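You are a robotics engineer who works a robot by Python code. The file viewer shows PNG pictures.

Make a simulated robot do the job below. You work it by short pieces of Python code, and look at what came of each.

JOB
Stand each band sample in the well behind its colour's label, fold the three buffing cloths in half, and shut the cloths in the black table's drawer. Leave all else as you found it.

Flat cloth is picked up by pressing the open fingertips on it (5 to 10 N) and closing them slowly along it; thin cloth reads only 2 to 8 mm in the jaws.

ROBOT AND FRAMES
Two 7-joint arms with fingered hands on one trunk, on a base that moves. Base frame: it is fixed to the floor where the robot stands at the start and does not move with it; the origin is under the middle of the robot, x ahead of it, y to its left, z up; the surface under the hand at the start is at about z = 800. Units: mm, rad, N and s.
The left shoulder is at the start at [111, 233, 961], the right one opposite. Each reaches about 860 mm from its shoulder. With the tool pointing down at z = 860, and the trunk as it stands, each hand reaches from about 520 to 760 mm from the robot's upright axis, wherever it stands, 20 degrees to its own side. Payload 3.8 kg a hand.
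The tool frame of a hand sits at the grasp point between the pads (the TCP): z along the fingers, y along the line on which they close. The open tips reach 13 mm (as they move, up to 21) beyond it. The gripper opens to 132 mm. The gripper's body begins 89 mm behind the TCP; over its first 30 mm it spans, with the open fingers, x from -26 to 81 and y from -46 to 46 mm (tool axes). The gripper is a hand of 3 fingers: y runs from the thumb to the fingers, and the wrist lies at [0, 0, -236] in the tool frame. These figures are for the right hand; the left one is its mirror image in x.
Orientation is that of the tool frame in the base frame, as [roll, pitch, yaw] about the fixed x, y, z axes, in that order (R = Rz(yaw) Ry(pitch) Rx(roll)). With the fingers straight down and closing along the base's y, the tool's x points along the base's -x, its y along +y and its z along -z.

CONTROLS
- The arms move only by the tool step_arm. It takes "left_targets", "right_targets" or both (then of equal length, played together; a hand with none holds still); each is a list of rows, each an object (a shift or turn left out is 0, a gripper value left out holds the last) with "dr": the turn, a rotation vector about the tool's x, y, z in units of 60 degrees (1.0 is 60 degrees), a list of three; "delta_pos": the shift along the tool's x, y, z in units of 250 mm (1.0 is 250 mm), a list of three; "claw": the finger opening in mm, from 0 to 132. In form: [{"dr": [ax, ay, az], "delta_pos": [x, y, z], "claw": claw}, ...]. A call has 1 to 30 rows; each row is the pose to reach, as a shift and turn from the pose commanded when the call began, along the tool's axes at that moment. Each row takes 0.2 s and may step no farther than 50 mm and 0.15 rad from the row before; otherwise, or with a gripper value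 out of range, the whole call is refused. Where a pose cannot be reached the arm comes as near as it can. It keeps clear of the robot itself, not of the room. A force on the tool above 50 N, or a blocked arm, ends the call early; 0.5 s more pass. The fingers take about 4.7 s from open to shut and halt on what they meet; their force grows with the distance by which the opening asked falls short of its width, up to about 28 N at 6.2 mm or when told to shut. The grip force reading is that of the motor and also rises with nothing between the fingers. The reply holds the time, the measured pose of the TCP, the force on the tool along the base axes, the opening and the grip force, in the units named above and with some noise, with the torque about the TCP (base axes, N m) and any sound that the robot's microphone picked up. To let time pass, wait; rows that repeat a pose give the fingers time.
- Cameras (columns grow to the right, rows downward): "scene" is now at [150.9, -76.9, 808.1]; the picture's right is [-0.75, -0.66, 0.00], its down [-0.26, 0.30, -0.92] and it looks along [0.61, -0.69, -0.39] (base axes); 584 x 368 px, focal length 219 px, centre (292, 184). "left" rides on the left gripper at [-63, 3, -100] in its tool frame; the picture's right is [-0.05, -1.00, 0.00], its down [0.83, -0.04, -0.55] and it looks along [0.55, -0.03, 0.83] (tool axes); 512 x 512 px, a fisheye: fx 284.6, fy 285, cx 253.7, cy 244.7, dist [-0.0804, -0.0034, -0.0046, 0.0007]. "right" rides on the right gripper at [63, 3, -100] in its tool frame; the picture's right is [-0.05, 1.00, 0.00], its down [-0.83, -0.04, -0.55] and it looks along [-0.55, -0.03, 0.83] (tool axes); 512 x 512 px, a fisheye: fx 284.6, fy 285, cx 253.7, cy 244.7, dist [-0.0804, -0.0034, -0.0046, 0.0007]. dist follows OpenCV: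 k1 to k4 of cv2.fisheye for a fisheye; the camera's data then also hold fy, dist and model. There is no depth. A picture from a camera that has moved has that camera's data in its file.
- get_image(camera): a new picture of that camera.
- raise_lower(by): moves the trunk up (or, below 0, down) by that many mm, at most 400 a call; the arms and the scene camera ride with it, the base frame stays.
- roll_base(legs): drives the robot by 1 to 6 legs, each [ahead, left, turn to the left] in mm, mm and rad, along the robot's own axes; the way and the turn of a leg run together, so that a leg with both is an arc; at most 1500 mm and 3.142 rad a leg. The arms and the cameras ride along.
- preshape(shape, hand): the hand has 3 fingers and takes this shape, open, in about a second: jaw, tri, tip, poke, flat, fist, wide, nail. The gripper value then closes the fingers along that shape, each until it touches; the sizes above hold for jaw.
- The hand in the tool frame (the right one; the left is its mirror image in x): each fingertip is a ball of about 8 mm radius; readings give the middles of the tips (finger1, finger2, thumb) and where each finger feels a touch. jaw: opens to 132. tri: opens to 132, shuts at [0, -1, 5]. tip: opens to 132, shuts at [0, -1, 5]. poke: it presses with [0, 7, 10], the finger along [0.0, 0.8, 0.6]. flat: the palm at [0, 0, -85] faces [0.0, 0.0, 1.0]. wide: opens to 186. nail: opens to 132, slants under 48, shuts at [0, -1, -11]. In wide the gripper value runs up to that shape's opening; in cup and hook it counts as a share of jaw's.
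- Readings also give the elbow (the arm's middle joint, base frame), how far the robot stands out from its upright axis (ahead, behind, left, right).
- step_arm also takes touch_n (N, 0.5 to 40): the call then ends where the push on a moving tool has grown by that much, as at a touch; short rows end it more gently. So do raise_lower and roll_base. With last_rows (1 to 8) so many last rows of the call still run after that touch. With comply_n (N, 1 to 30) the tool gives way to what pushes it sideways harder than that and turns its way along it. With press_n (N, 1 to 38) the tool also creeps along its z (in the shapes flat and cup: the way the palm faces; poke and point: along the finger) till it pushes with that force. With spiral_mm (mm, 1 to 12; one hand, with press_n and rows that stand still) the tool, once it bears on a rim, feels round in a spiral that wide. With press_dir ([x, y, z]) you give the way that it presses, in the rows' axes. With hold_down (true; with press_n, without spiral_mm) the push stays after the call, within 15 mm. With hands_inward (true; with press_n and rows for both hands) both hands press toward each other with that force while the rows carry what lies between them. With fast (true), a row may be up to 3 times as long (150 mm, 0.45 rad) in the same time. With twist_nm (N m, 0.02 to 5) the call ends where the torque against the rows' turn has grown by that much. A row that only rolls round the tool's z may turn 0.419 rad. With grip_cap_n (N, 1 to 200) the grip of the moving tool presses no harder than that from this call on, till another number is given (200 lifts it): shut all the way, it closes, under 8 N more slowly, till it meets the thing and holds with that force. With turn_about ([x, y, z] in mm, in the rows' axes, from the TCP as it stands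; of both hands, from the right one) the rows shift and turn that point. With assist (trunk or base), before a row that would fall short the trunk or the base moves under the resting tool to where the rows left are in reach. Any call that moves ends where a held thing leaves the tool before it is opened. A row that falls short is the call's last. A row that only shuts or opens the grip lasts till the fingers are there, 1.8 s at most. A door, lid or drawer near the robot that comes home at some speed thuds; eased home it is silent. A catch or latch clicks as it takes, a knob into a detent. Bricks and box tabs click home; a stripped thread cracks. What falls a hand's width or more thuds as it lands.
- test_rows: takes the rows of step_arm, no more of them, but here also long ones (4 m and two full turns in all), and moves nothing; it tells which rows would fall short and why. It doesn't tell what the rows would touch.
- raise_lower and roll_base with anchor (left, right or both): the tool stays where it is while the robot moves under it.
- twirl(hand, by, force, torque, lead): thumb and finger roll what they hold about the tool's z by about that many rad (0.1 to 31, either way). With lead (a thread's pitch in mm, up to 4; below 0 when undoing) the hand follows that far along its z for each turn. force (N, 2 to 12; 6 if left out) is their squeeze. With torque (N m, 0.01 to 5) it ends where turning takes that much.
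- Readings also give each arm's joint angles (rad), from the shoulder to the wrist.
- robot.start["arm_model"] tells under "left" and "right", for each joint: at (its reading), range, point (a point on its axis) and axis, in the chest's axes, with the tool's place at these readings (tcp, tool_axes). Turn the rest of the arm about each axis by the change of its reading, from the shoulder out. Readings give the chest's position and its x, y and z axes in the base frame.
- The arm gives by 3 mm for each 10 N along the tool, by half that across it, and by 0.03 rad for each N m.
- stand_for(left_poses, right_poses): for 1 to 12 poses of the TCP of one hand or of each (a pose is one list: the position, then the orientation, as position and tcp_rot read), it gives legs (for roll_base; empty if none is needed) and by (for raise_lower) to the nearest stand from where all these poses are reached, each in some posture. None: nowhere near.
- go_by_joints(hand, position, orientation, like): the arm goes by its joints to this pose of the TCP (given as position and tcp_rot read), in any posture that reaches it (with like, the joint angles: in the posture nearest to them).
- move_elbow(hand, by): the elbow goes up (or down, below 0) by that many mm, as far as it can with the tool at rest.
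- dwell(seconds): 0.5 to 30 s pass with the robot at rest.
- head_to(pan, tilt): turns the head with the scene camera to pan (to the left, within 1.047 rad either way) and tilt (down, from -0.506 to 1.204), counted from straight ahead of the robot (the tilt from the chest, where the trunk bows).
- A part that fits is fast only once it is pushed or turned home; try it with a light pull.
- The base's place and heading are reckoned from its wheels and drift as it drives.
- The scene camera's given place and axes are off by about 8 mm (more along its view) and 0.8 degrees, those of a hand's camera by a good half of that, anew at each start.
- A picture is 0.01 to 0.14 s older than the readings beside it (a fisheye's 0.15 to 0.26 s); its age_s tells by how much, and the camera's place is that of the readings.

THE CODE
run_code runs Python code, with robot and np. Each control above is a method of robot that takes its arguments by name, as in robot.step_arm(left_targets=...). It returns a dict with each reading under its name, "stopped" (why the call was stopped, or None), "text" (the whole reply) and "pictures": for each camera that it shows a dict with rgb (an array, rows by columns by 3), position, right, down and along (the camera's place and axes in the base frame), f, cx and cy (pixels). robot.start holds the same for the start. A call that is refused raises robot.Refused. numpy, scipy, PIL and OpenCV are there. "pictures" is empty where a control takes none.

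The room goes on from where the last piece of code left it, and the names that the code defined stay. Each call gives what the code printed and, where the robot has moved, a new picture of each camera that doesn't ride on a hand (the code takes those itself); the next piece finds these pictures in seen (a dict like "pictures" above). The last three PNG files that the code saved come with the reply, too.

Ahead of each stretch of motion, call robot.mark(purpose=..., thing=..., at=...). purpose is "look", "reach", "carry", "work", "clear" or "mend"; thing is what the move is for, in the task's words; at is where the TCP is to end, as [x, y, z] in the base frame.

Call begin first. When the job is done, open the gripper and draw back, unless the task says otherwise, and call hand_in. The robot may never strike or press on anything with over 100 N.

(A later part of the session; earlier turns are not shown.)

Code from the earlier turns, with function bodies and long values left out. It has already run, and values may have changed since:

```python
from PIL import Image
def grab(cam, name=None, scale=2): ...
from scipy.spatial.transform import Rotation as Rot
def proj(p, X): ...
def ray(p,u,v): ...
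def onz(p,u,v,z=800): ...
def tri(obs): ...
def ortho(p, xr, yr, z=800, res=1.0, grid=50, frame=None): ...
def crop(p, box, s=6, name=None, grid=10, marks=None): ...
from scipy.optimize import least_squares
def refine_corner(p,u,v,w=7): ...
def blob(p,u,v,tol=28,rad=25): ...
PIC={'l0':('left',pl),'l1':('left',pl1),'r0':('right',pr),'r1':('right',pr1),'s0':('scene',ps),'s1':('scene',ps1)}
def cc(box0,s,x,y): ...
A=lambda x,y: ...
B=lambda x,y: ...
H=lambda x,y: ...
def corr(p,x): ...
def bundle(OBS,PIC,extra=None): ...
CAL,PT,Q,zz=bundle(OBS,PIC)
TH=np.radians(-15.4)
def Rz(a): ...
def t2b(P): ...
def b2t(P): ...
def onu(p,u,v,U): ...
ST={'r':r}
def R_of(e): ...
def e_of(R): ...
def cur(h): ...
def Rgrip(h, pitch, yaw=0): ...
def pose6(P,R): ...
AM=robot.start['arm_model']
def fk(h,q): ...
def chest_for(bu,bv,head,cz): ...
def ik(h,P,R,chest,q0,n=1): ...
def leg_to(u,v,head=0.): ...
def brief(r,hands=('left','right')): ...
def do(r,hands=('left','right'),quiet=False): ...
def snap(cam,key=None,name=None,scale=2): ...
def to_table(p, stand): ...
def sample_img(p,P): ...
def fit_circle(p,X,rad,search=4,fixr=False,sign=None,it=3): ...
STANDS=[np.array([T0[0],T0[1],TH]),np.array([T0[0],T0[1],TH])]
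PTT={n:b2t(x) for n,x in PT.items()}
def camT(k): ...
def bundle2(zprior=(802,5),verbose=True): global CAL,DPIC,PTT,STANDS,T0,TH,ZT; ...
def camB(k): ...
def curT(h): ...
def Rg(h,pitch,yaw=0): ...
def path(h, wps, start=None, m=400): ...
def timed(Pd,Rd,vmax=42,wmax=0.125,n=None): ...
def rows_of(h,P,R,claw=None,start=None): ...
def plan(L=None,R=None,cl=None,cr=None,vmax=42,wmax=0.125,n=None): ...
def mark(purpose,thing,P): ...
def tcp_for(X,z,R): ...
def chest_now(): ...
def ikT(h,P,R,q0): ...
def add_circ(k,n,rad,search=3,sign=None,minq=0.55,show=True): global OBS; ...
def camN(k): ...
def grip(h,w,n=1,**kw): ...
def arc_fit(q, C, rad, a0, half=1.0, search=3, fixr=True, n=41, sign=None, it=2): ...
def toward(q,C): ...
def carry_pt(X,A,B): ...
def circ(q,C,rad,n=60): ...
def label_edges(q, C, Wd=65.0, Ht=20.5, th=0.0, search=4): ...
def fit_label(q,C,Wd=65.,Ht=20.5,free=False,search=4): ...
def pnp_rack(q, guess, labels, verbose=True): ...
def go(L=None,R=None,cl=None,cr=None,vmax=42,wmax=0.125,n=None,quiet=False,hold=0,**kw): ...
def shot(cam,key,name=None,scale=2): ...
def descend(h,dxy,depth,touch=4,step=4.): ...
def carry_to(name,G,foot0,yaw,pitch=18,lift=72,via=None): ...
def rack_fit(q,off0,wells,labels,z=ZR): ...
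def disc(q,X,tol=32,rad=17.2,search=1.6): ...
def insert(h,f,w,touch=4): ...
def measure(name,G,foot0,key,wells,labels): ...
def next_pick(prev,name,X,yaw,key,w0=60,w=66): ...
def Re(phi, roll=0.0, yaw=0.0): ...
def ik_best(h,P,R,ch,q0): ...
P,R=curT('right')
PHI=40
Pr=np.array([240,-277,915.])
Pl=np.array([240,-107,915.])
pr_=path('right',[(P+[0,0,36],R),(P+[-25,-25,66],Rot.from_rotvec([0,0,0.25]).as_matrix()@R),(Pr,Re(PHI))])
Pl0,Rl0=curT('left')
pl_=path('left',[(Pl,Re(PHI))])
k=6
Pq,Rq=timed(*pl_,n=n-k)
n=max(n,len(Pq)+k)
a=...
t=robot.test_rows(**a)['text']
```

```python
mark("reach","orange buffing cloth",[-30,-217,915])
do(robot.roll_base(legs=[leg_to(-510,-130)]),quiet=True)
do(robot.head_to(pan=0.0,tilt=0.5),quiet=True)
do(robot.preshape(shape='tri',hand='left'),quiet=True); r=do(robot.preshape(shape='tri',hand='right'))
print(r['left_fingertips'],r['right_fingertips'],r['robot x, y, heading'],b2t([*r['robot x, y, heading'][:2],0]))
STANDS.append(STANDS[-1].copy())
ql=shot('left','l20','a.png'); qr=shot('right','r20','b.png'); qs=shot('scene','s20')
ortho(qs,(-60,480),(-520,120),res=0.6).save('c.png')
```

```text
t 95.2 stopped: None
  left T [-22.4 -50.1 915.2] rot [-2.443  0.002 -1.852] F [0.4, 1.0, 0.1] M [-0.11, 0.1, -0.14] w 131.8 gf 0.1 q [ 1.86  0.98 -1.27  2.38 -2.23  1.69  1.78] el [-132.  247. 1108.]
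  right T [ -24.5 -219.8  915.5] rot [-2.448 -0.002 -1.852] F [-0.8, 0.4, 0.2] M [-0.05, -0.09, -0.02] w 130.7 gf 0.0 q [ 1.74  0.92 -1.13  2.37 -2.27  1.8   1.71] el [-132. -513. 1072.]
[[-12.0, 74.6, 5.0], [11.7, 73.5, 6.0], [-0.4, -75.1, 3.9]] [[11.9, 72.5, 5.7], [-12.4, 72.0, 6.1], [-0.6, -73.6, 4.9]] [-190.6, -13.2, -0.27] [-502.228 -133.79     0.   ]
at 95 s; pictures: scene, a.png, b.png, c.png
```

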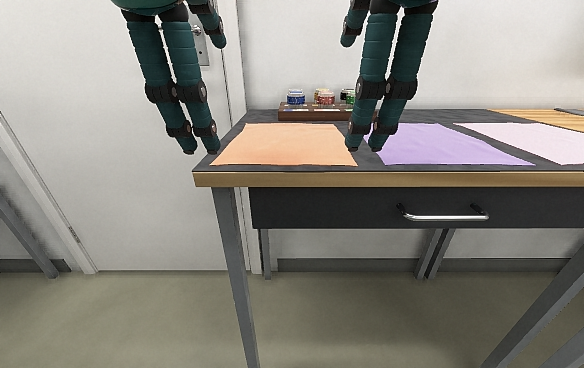

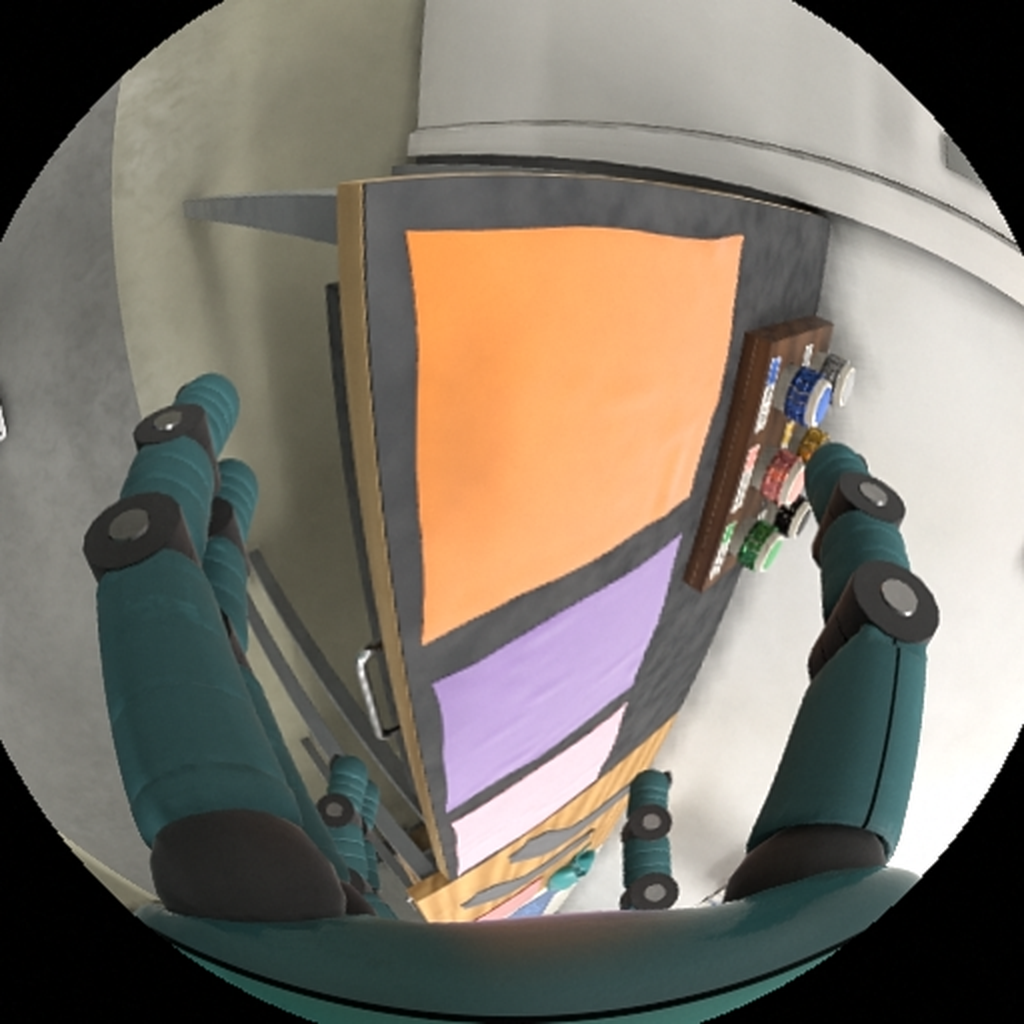

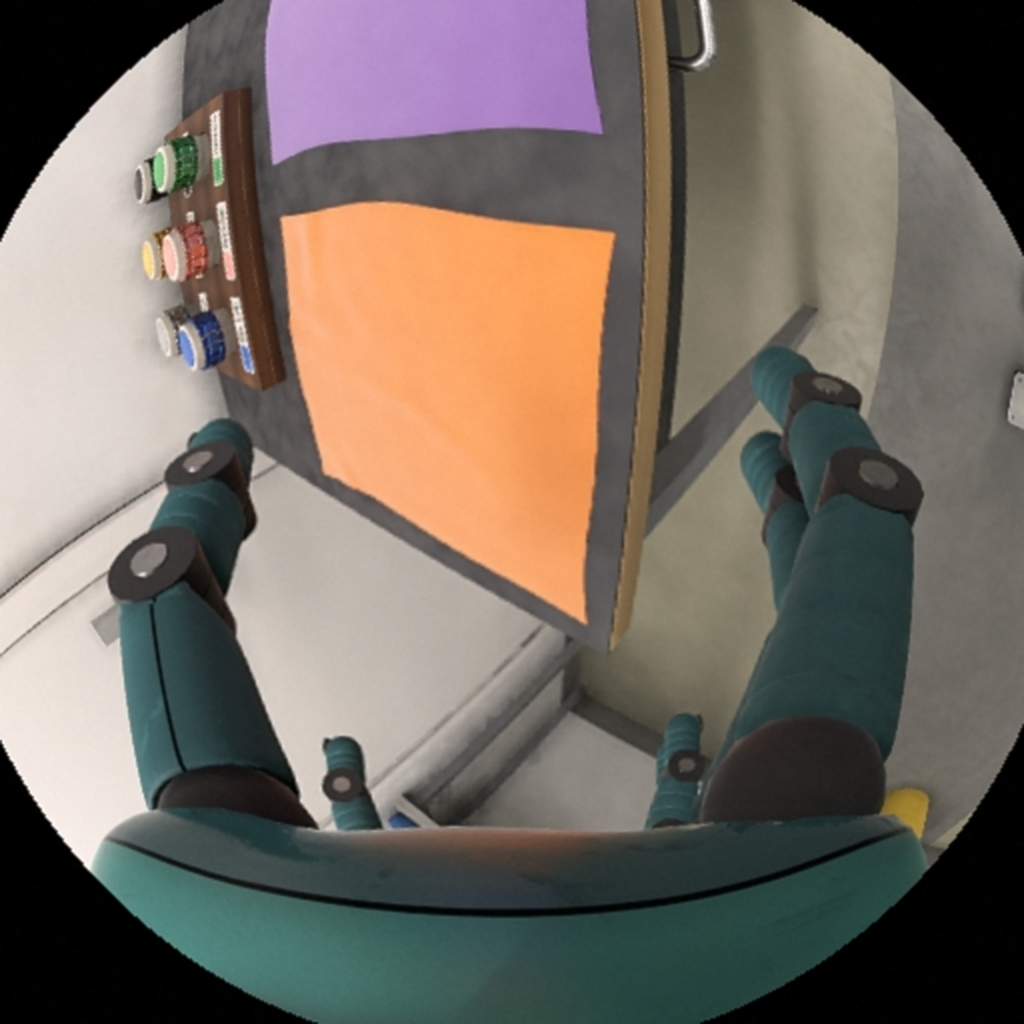

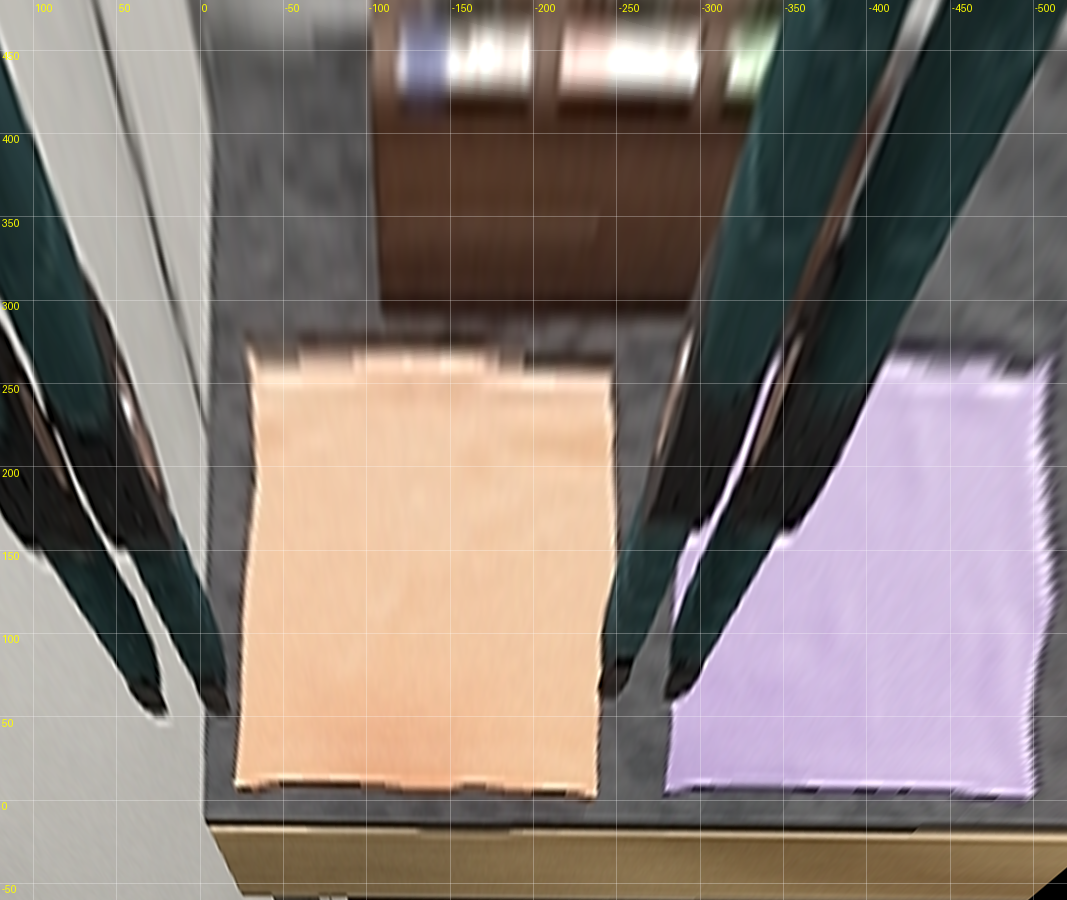

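```python
ortho(ql,(-60,300),(-300,40),z=799.5,res=0.35,grid=20).save('a.png'); ortho(qr,(-60,300),(-300,40),z=799.5,res=0.35,grid=20).save('b.png')
for k,q,d in (('l20',ql,{'oFL':(406,231),'oBL':(744,236),'oFR':(423,646),'oBR':(691,495),'uFL':(434,684),'uBL':(681,534)}),('r20',qr,{'oFR':(615,234),'oBR':(281,216),'oFL':(587,626),'oBL':(324,472),'uFL':(602,134),'uBL':(274,165)})):
    ob=[]
    for n,(u,v) in d.items():
        c=refine_corner(PIC[k][1],u/2-.5,v/2-.5); ob.append((n,c)); print(k,n,onz(q,*c,799.5).round(1),PTT[n].round(1))
    def f(x): return np.concatenate([proj(q,Rz(x[3])@np.append(PTT[n][:2],799.5)+x[:3])-c for n,c in ob])
    s=least_squares(f,np.zeros(4),loss='soft_l1'); print(k,s.x,s.fun.round(1))
```

```text
l20 oFL [ 15.1 -16.9 799.5] [ 10.9 -15.6 798.3]
l20 oBL [277.7 -25.7 799.5] [272.8 -25.8 798.6]
l20 oFR [   8.9 -236.2  799.5] [   4.2 -237.3  798.4]
l20 oBR [ 267.3 -244.   799.5] [ 265.7 -246.6  798.3]
l20 uFL [  12.5 -278.1  799.5] [   8.8 -279.7  798.2]
l20 uBL [ 271.9 -286.9  799.5] [ 270.  -289.2  797.4]
l20 [ 4.867 -1.278 -1.502  0.002] [-0.2 -0.4 -1.   0.3 -0.   0.2  0.1  0.4  0.7 -0.1  0.1  0.1]
r20 oFR [  12.3 -251.5  799.5] [   4.2 -237.3  798.4]
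r20 oBR [ 269.1 -265.2  799.5] [ 265.7 -246.6  798.3]
r20 oFL [ 22.  -34.  799.5] [ 10.9 -15.6 798.3]
r20 oBL [279.7 -48.3 799.5] [272.8 -25.8 798.6]
r20 uFL [  16.1 -293.6  799.5] [   8.8 -279.7  798.2]
r20 uBL [ 272.3 -307.   799.5] [ 270.  -289.2  797.4]
r20 [ 13.78  -13.803  -3.366  -0.017] [ 0.1 -0.2  0.   0.1 -0.3 -0.   0.   0.1  0.1  0.1 -0.1  0.1]
at 95 s; pictures: a.png, b.png
```

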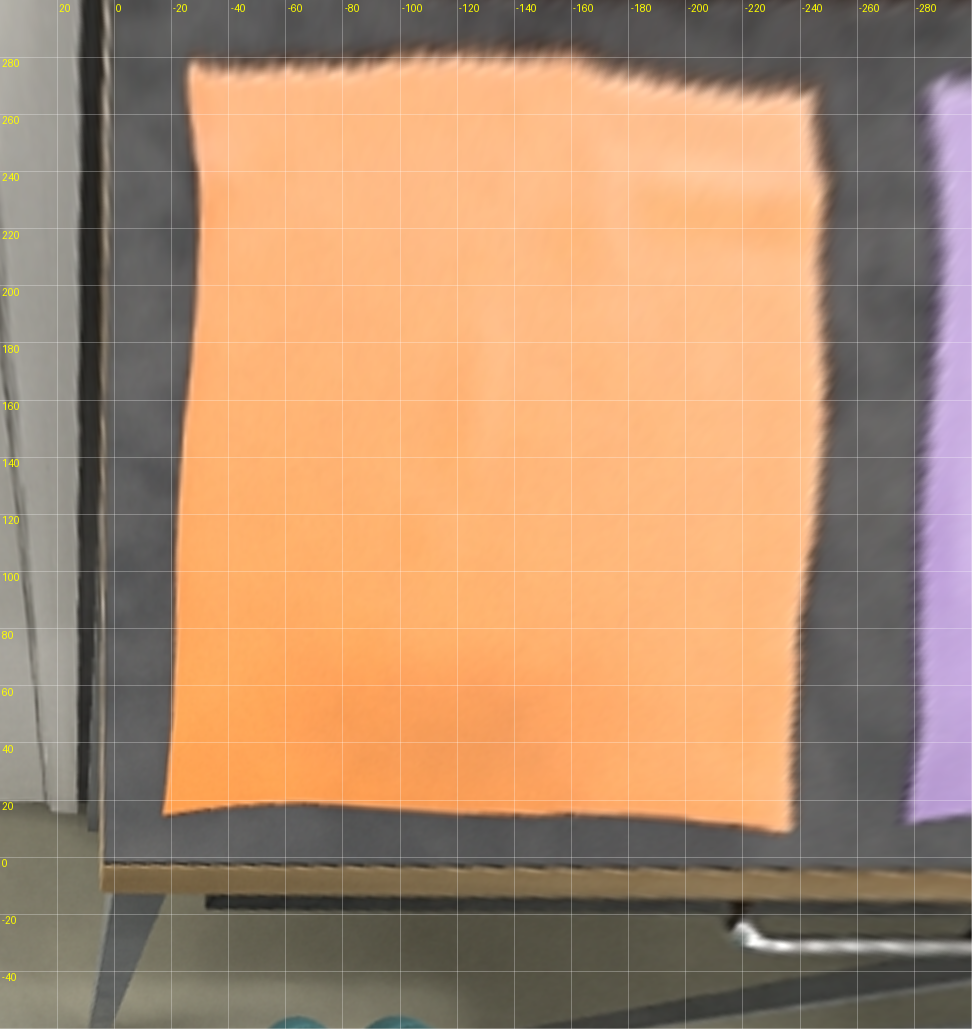

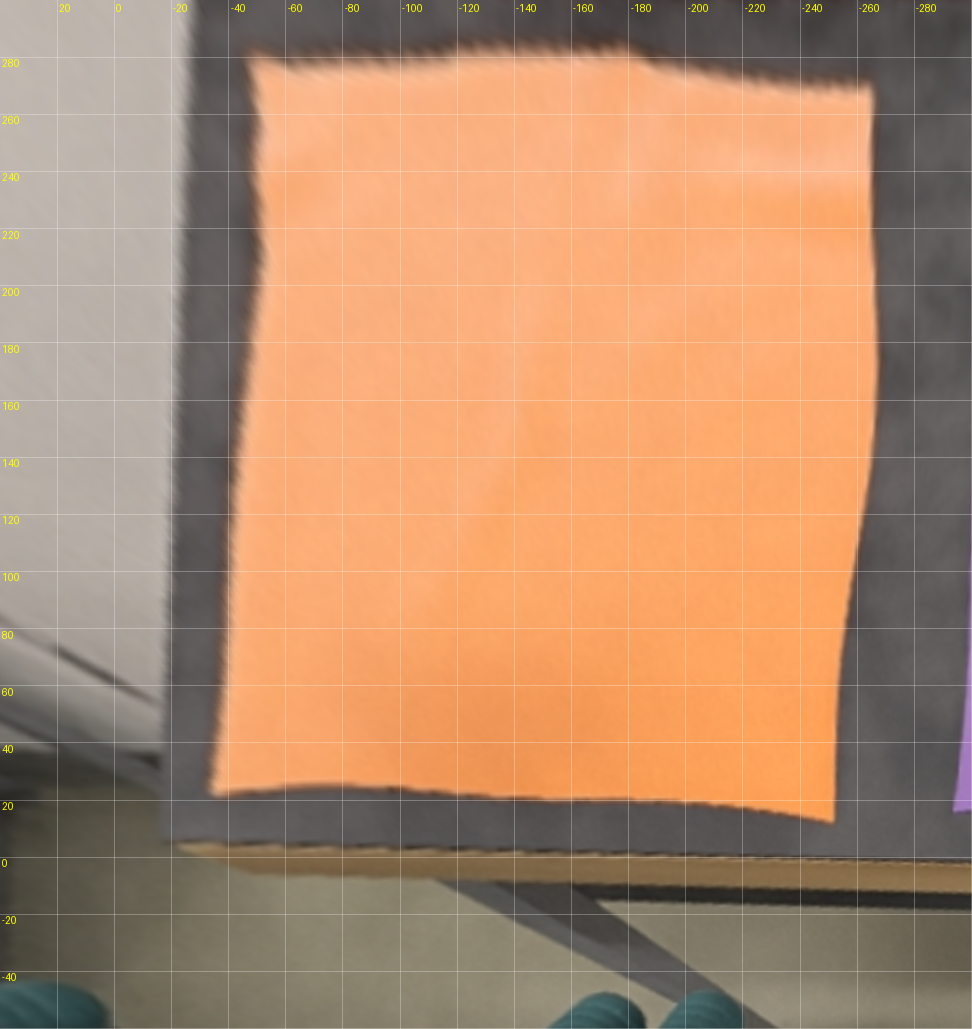

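```python
def tcp_thumb(T,R,w): return np.array(T,float)-R@np.array([0,-(w/2+8.5),4.])
def tipsT(h):
    P,R=curT(h); return np.array(ST['r'][h+'_fingertips'])@R.T+P
E={'left':dict(ue=-1.5,v=-42.,zc=798.),'right':dict(ue=1.6,v=-228.,zc=796.1)}
W0=60.; RE=Re(PHI); cph=np.cos(np.radians(PHI)); sph=np.sin(np.radians(PHI))
def thumb_u(ue,w,gap=3): return ue-8-gap+(w+16.5)*cph-sph
Pk={h:tcp_thumb([thumb_u(E[h]['ue'],W0)-4,E[h]['v'],E[h]['zc']+8+12],RE,W0) for h in E}; print(Pk)
mark("reach","orange buffing cloth",Pk['right'])
a=plan(L=[(Pk['left'],RE)],R=[(Pk['right'],RE)],cl=W0,cr=W0,n=14); t=robot.test_rows(**a)['text']; print(t); assert t.startswith('every')
do(robot.step_arm(**a),quiet=True); r=do(robot.dwell(seconds=0.5))
print(r['left_fingertips'],r['right_fingertips']); print(tipsT('left'),tipsT('right'))
ql=shot('left','l21','a.png'); qr=shot('right','r21','b.png')
```

```text
{'left': array([  9.396, -42.   , 796.317]), 'right': array([  12.496, -228.   ,  794.417])}
every row is in reach
left fingertips at the last pose, as now bent (base frame): [[279.0, -36.0, 745.0], [273.0, -60.0, 744.0], [385.0, -78.0, 842.0]]
right fingertips at the last pose, as now bent (base frame): [[226.0, -240.0, 744.0], [234.0, -217.0, 744.0], [338.0, -258.0, 838.0]]
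t 98.9 stopped: None
  left T [  8.9 -41.7 796.9] rot [-2.444  0.004 -1.843] F [0.4, 1.0, 0.2] M [-0.11, 0.11, -0.14] w 59.8 gf 0.1 q [ 1.66  0.92 -1.45  2.21 -2.57  1.51  1.77] el [-137.  250. 1039.]
  right T [  11.9 -227.8  794.6] rot [-2.447  0.    -1.848] F [-0.6, 0.3, 0.4] M [-0.04, -0.05, -0.01] w 60.1 gf 0.1 q [ 1.53  0.9  -1.31  2.19 -2.6   1.56  1.66] el [-151. -524. 1005.]
[[-12.9, 37.9, 4.3], [11.5, 38.2, 4.4], [-0.7, -39.3, 3.1]] [[12.4, 38.8, 5.3], [-11.7, 38.1, 5.2], [0.8, -38.2, 3.4]]
[[-17.362 -28.673 769.31 ]
 [-17.533 -53.071 768.943]
 [ 41.03  -41.088 819.772]] [[ -14.55  -240.083  765.693]
 [ -13.95  -215.986  766.218]
 [  43.454 -228.786  816.439]]
at 99 s; pictures: scene, a.png, b.png
```

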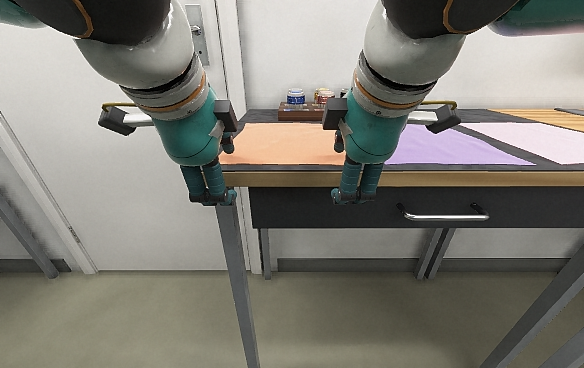

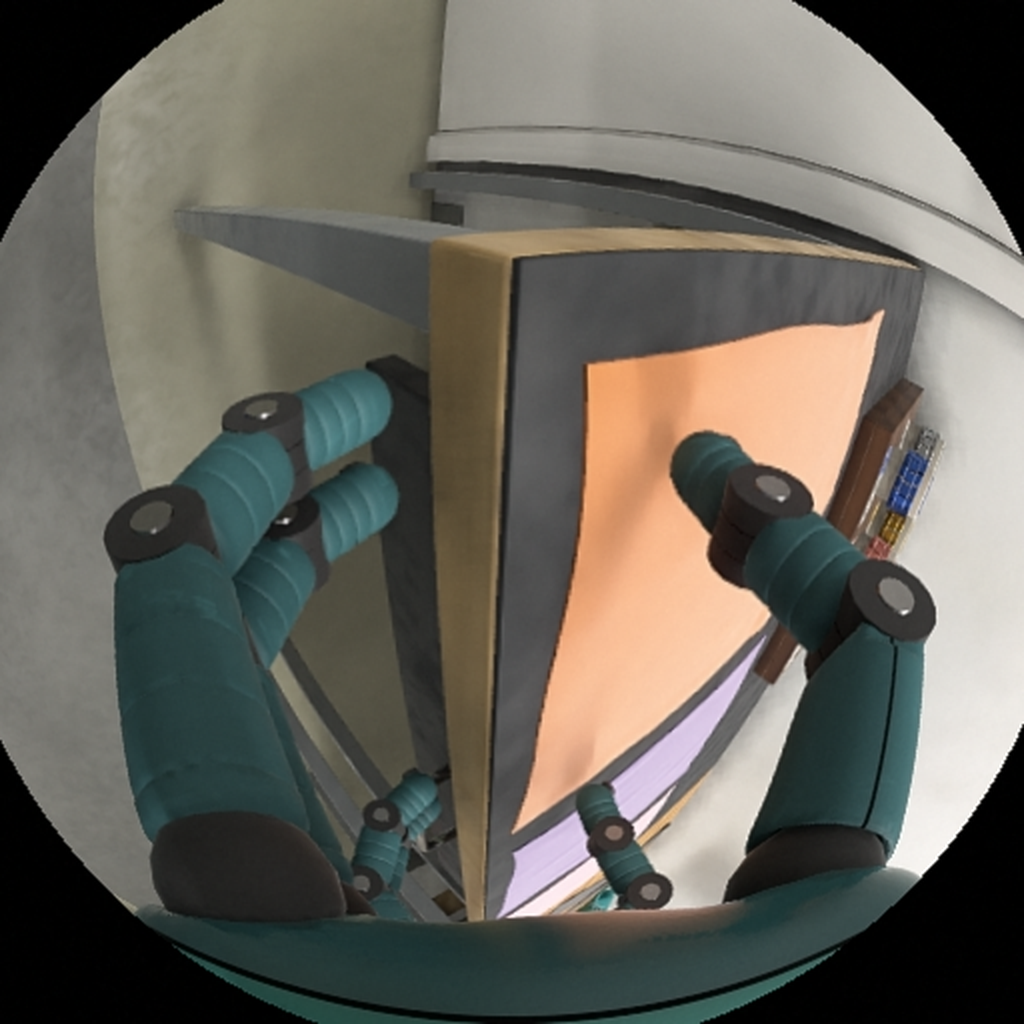

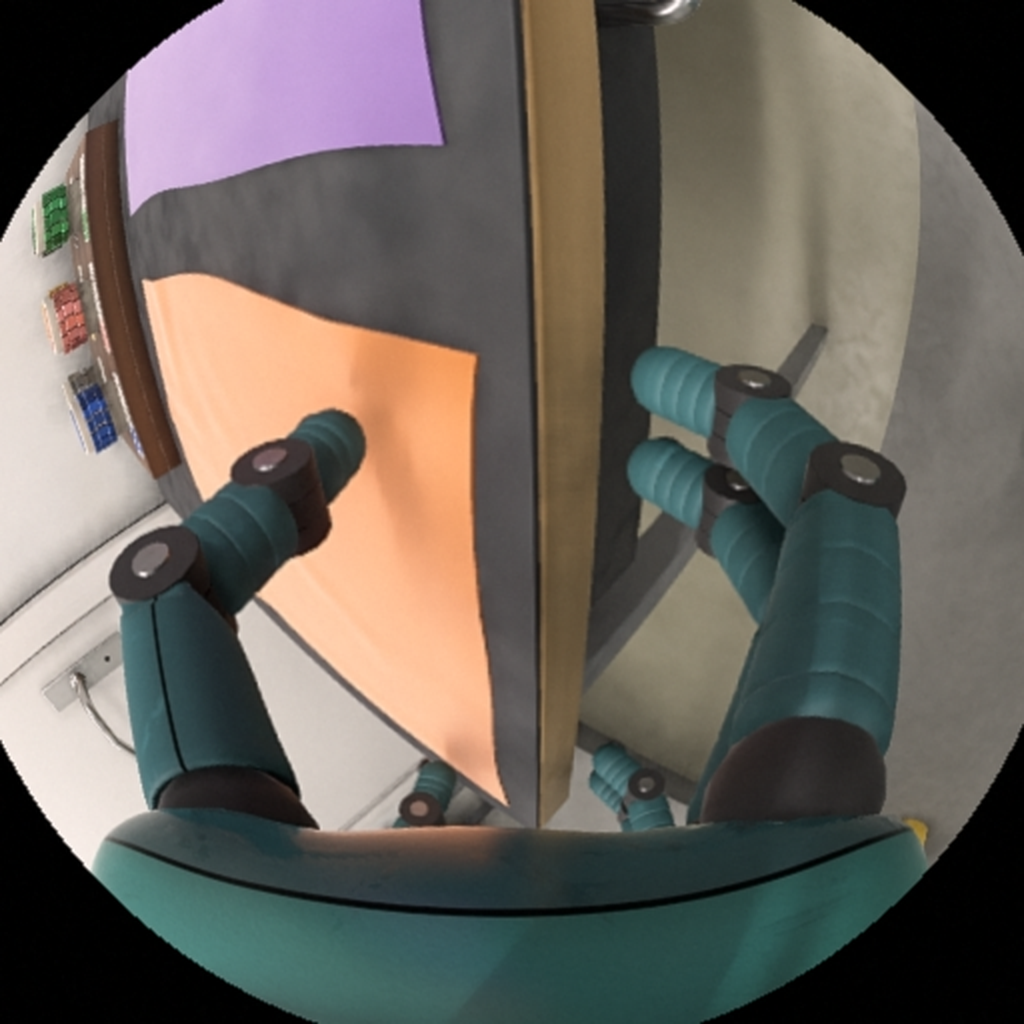

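```python
def rc(k,u,v): return refine_corner(PIC[k][1],u/2-.5,v/2-.5)
print('L corner',tri([(camN('l20'),*rc('l20',406,231)),(camN('l21'),*rc('l21',587,364))]))
print('R corner',tri([(camN('r20'),*rc('r20',615,234)),(camN('r21'),*rc('r21',477,355))]))
print('L table top corner',tri([(camN('l20'),*H(363,183)),(camN('l21'),*H(513,258))]),'bottom',tri([(camN('l20'),*H(339,184)),(camN('l21'),*H(431,240))]))
for z in (796,797,798,799):
    print(z,'L',onz(ql,*rc('l21',587,364),z).round(1),[onz(ql,*H(*p),z).round(1) for p in ((514,400),(506,400))],'R',onz(qr,*rc('r21',477,355),z-2).round(1),[onz(qr,*H(*p),z-2).round(1) for p in ((529,400),(538,400))])
crop(PIC['l21'][1],(150,110,390,290),5,'a.png'); crop(PIC['r21'][1],(130,110,370,290),5,'b.png');
```

```text
L corner (array([ 14.438, -16.714, 800.603]), [0.00032789236877604175, 0.0003278923686803605])
R corner (array([  13.913, -251.469,  797.265]), [0.48325502137752246, 0.483255021377552])
L table top corner (array([ -1.288,   3.849, 797.113]), [0.018933959105738103, 0.01893395910573222]) bottom (array([  0.697,   3.363, 770.227]), [0.12124532703005288, 0.12124532703007061])
796 L [ 19.7 -19.4 796. ] [array([  1.2, -22.2, 796. ]), array([ -0.7, -21.7, 796. ])] R [  17.4 -250.1  794. ] [array([   4.4, -243.2,  794. ]), array([   2.2, -243.8,  794. ])]
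797 L [ 18.6 -18.8 797. ] [array([  0.3, -21.6, 797. ]), array([ -1.5, -21.1, 797. ])] R [  16.5 -250.6  795. ] [array([   3.6, -243.8,  795. ]), array([   1.5, -244.4,  795. ])]
798 L [ 17.4 -18.2 798. ] [array([ -0.6, -20.9, 798. ]), array([ -2.3, -20.4, 798. ])] R [  15.5 -251.1  796. ] [array([   2.8, -244.4,  796. ]), array([   0.7, -245. ,  796. ])]
799 L [ 16.3 -17.7 799. ] [array([ -1.4, -20.3, 799. ]), array([ -3.2, -19.8, 799. ])] R [  14.6 -251.6  797. ] [array([   2., -245.,  797.]), array([  -0.1, -245.6,  797. ])]
at 99 s; pictures: a.png, b.png
```

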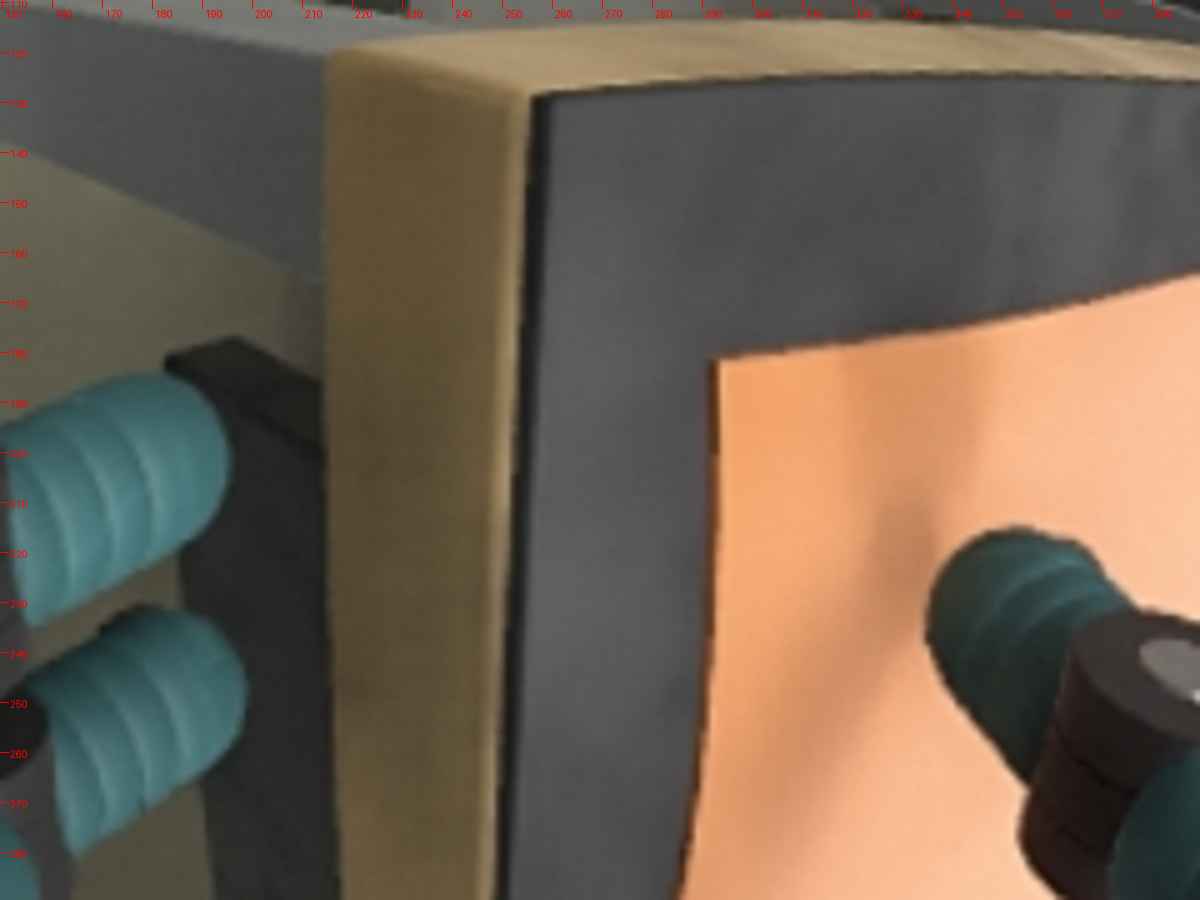

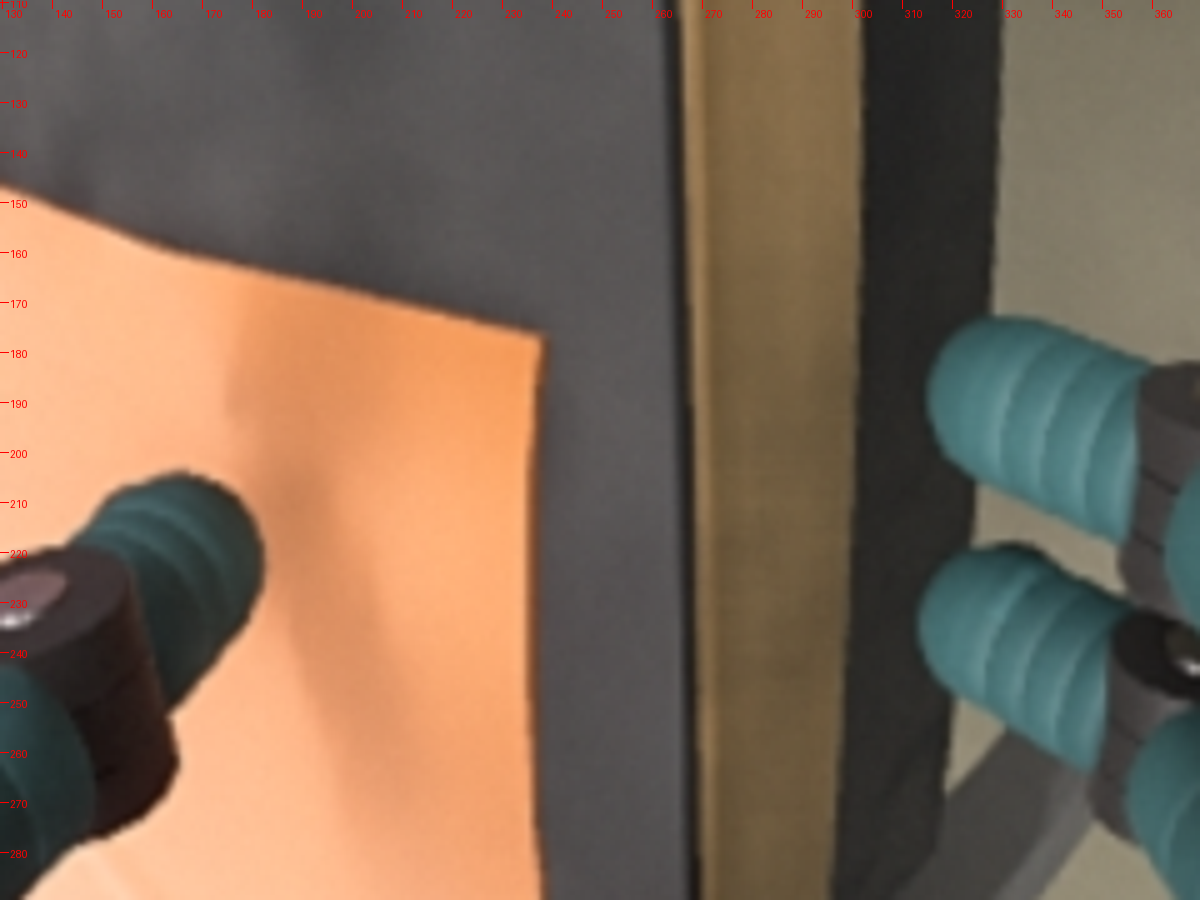

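```python
def both_rows(fn,n):
    out={}
    for h in ('left','right'):
        L=[fn(h,i) for i in range(n)]
        out[h+'_targets']=rows_of(h,[l[0] for l in L],[l[1] for l in L],[l[2] for l in L])
    return out
def pdown(h='right'): return [float(a) for a in curT(h)[1].T@[0,0,-1.]]
C0={h:curT(h)[0] for h in E}
fr=[.4,.8,1,1,1,1]
a=both_rows(lambda h,i:(C0[h]+np.array([3.,0,-7.5])*fr[i],RE,W0),len(fr))
r=do(robot.step_arm(**a,press_n=5,press_dir=pdown(),grip_cap_n=200))
print(r['left_fingertips'],r['right_fingertips']); print(tipsT('left'),tipsT('right'))
ql=shot('left','l22'); qr=shot('right','r22')
def pair(kl,kr,name='a.png',bl=(130,90,410,330),br=(110,90,390,330),s=3):
    a=crop(PIC[kl][1],bl,s,grid=0); b=crop(PIC[kr][1],br,s,grid=0); im=Image.new('RGB',(a.width+b.width,a.height)); im.paste(a,(0,0)); im.paste(b,(a.width,0)); im.save(name)
pair('l22','r22')
```

```text
t 100.6 stopped: None
  left T [ 11.8 -42.2 787.8] rot [-2.435 -0.007 -1.842] F [-1.4, 2.5, 5.4] M [-0.18, -0.06, -0.11] w 60.5 gf 0.1 q [ 1.63  0.92 -1.46  2.19 -2.6   1.49  1.77] el [-140.  251. 1031.]
  right T [  14.7 -227.3  783.3] rot [-2.43   0.    -1.838] F [-2.5, -0.4, 5.0] M [-0.06, -0.23, -0.04] w 60.5 gf 0.1 q [ 1.5   0.89 -1.32  2.17 -2.66  1.54  1.66] el [-153. -524.  997.]
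  >> left joints allow a turn about the tool's z of: [5.76, -1.745]
  >> right joints allow a turn about the tool's z of: [1.745, -5.76]
[[-12.9, 37.9, 4.3], [11.5, 38.2, 4.4], [-0.7, -39.3, 3.1]] [[12.4, 38.8, 5.3], [-11.7, 38.1, 5.2], [-0.3, -39.9, 3.6]]
[[-14.271 -29.558 759.833]
 [-14.415 -53.96  759.733]
 [ 43.676 -41.356 810.952]] [[ -11.18  -239.786  753.948]
 [ -10.83  -215.684  754.481]
 [  47.25  -226.806  806.63 ]]
at 101 s; pictures: scene, a.png
```

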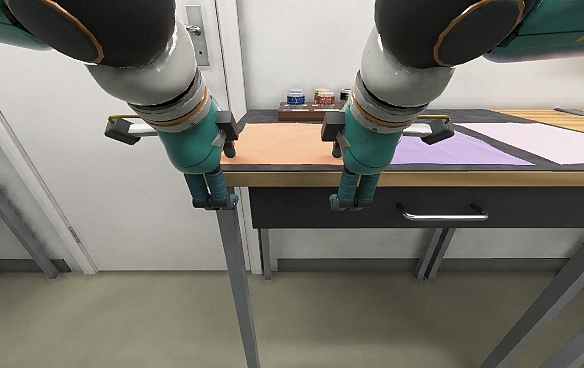

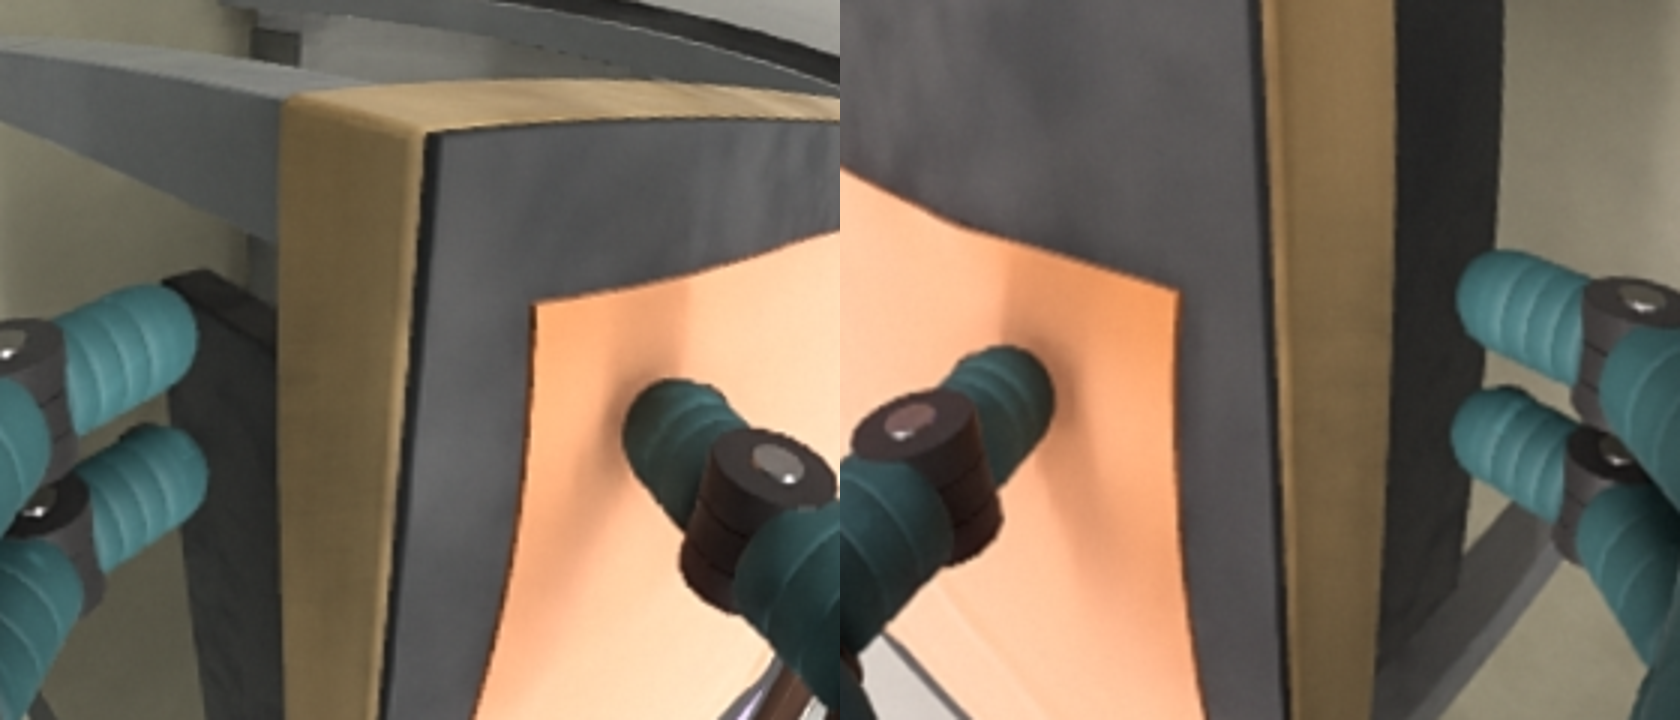

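```python
def inc_rows(h,shifts,claws,Rn=None):
    R=curT(h)[1]
    return [{'delta_pos':[float(a) for a in R.T@np.array(s,float)/250],'claw':float(c)} for s,c in zip(shifts,claws)]
def draw(w_from,w_to,step=4.,zb=0.93,extra_u=0.,**kw):
    n=int(round((w_from-w_to)/step)); ws=np.linspace(w_from,w_to,n+1)[1:]
    sh=[[-(w_from-w)/2*cph+extra_u*(i+1)/n,0,(w_from-w)/2*sph*zb] for i,w in enumerate(ws)]
    return do(robot.step_arm(left_targets=inc_rows('left',sh,ws),right_targets=inc_rows('right',sh,ws),**kw))
mark("work","orange buffing cloth",[100,-228,812])
r=draw(60,28,press_n=5,press_dir=pdown())
print(r['left_fingertips'],r['right_fingertips']); print(tipsT('left'),tipsT('right'))
ql=shot('left','l23'); qr=shot('right','r23'); pair('l23','r23')
```

```text
t 102.8 stopped: stopped in row 8 (right hand): the held thing left the tool; the commanded pose is now the measured one
  left T [  1.9 -42.4 795.5] rot [-2.435 -0.007 -1.843] F [0.2, 1.7, 4.3] M [-0.11, 0.09, -0.14] w 31.7 gf 5.2 q [ 1.64  0.92 -1.45  2.23 -2.59  1.53  1.78] el [-140.  252. 1033.]
  right T [   6.6 -227.2  791.3] rot [-2.425  0.002 -1.838] F [0.9, -0.5, 3.6] M [-0.04, -0.13, -0.02] w 35.6 gf 5.3 q [ 1.51  0.9  -1.32  2.21 -2.65  1.57  1.67] el [-153. -526.  999.]
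  >> left joints allow a turn about the tool's z of: [5.76, -1.745]
  >> right joints allow a turn about the tool's z of: [1.745, -5.76]
  >> stopped in row 8 (right hand): the held thing left the tool; the commanded pose is now the measured one
[[-11.9, 16.9, 3.8], [11.9, 17.3, 3.9], [-0.4, -25.0, 2.8]] [[10.9, 22.9, 5.4], [-11.7, 23.4, 4.3], [-0.2, -27.9, 4.6]]
[[ -8.53  -30.609 781.555]
 [ -8.774 -54.41  781.385]
 [ 22.687 -41.92  809.598]] [[  -7.089 -238.166  772.165]
 [  -8.297 -215.572  772.711]
 [  30.638 -226.953  806.157]]
at 103 s; pictures: scene, a.png
```

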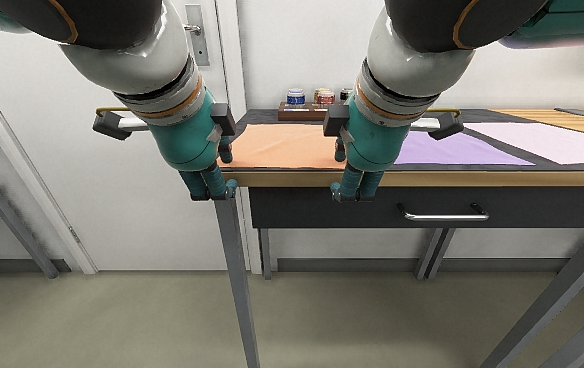

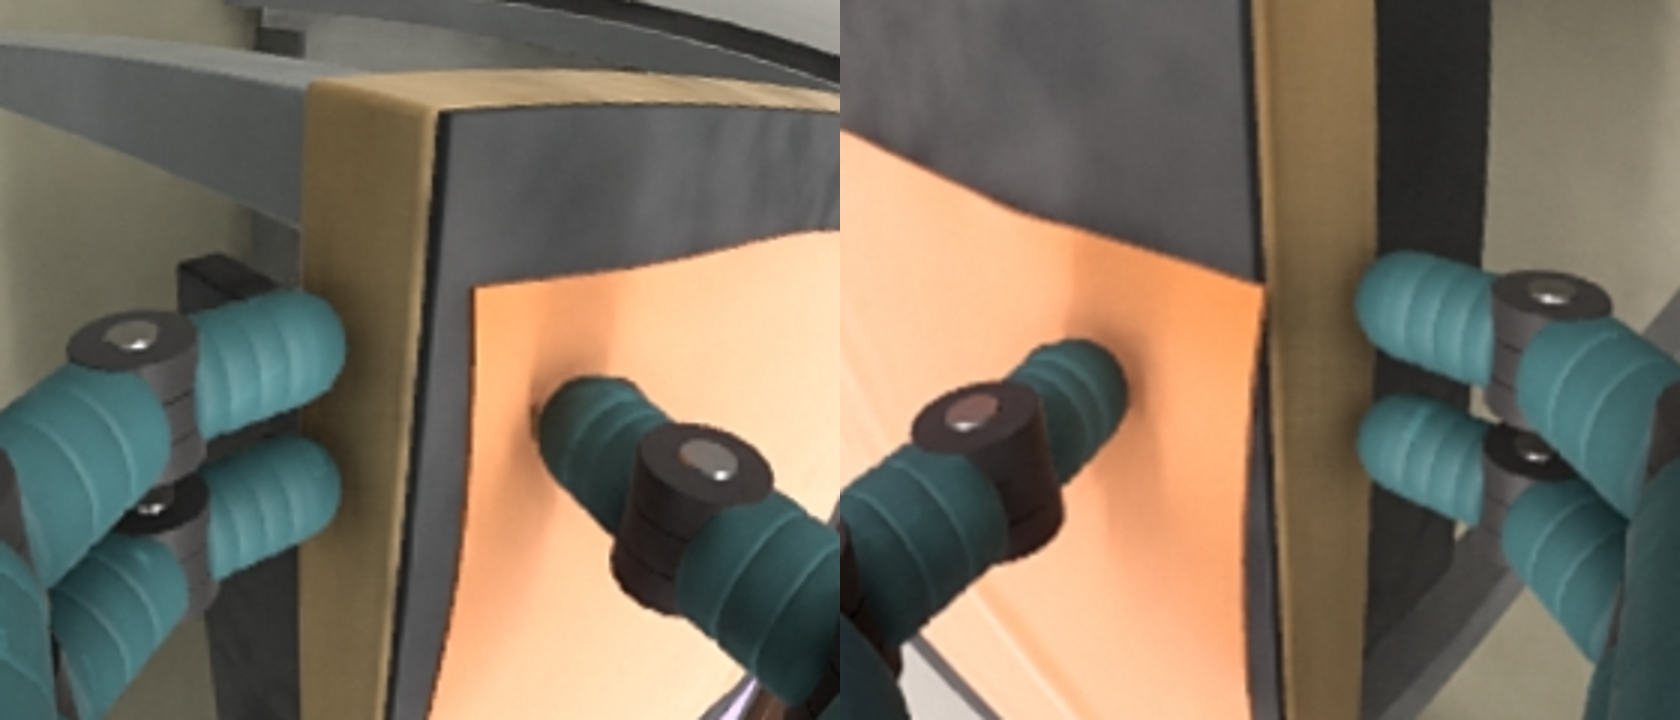

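```python
ql=shot('left','l23'); qr=shot('right','r23')
a=ortho(ql,(-30,70),(-140,10),z=801,res=0.2,grid=10); b=ortho(qr,(-30,70),(-280,-130),z=797.5,res=0.2,grid=10)
im=Image.new('RGB',(a.width+b.width,a.height)); im.paste(a,(0,0)); im.paste(b,(a.width,0)); im.save('a.png')
crop(PIC['l23'][1],(230,160,350,260),9,'b.png');
print(ST['r']['text'])
```

```text
time: 102.8
left_position: [319.5, -60.6, 795.5]
left_tcp_rot: [-2.435, -0.007, -1.843]
left_contact_force: [0.2, 1.7, 4.3]
left_moment: [-0.11, 0.09, -0.14]
left_grip_width: 31.7
left_grasp_force: 5.2
left_shape: tri
left_fingertips: [[-11.9, 16.9, 3.8], [11.9, 17.3, 3.9], [-0.4, -25.0, 2.8]]
left_touch: [[-11.9, 14.7, 12.0], [12.2, 15.3, 12.6], -]
left_joint angles: [1.635, 0.925, -1.449, 2.234, -2.594, 1.529, 1.785]
left_elbow: [261.8, 261.1, 1033.0]
right_position: [274.4, -239.9, 791.3]
right_tcp_rot: [-2.425, 0.002, -1.838]
right_contact_force: [0.9, -0.5, 3.6]
right_moment: [-0.04, -0.13, -0.02]
right_grip_width: 35.6
right_grasp_force: 5.3
right_shape: tri
right_fingertips: [[10.9, 22.9, 5.4], [-11.7, 23.4, 4.3], [-0.2, -27.9, 4.6]]
right_touch: [[12.6, 17.1, 9.6], -, -]
right_joint angles: [1.508, 0.895, -1.316, 2.21, -2.653, 1.569, 1.669]
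right_elbow: [40.0, -485.0, 998.9]
left joints allow a turn about the tool's z of: [5.76, -1.745]
right joints allow a turn about the tool's z of: [1.745, -5.76]
trunk travel left (down, up): [-388.0, 94.0]
robot x, y, heading: [-190.6, -13.2, -0.27]
stands out: [540.0, 280.0, 450.0, 450.0]
chest position: [-157.4, -22.9, 1087.9]
chest axes: [[0.8698, -0.2464, -0.4274], [0.2725, 0.9621, 0.0], [0.4113, -0.1165, 0.904]]
head pan, tilt: [0.0, 0.499]
stopped in row 8 (right hand): the held thing left the tool; the commanded pose is now the measured one
at 103 s; pictures: a.png, b.png
```

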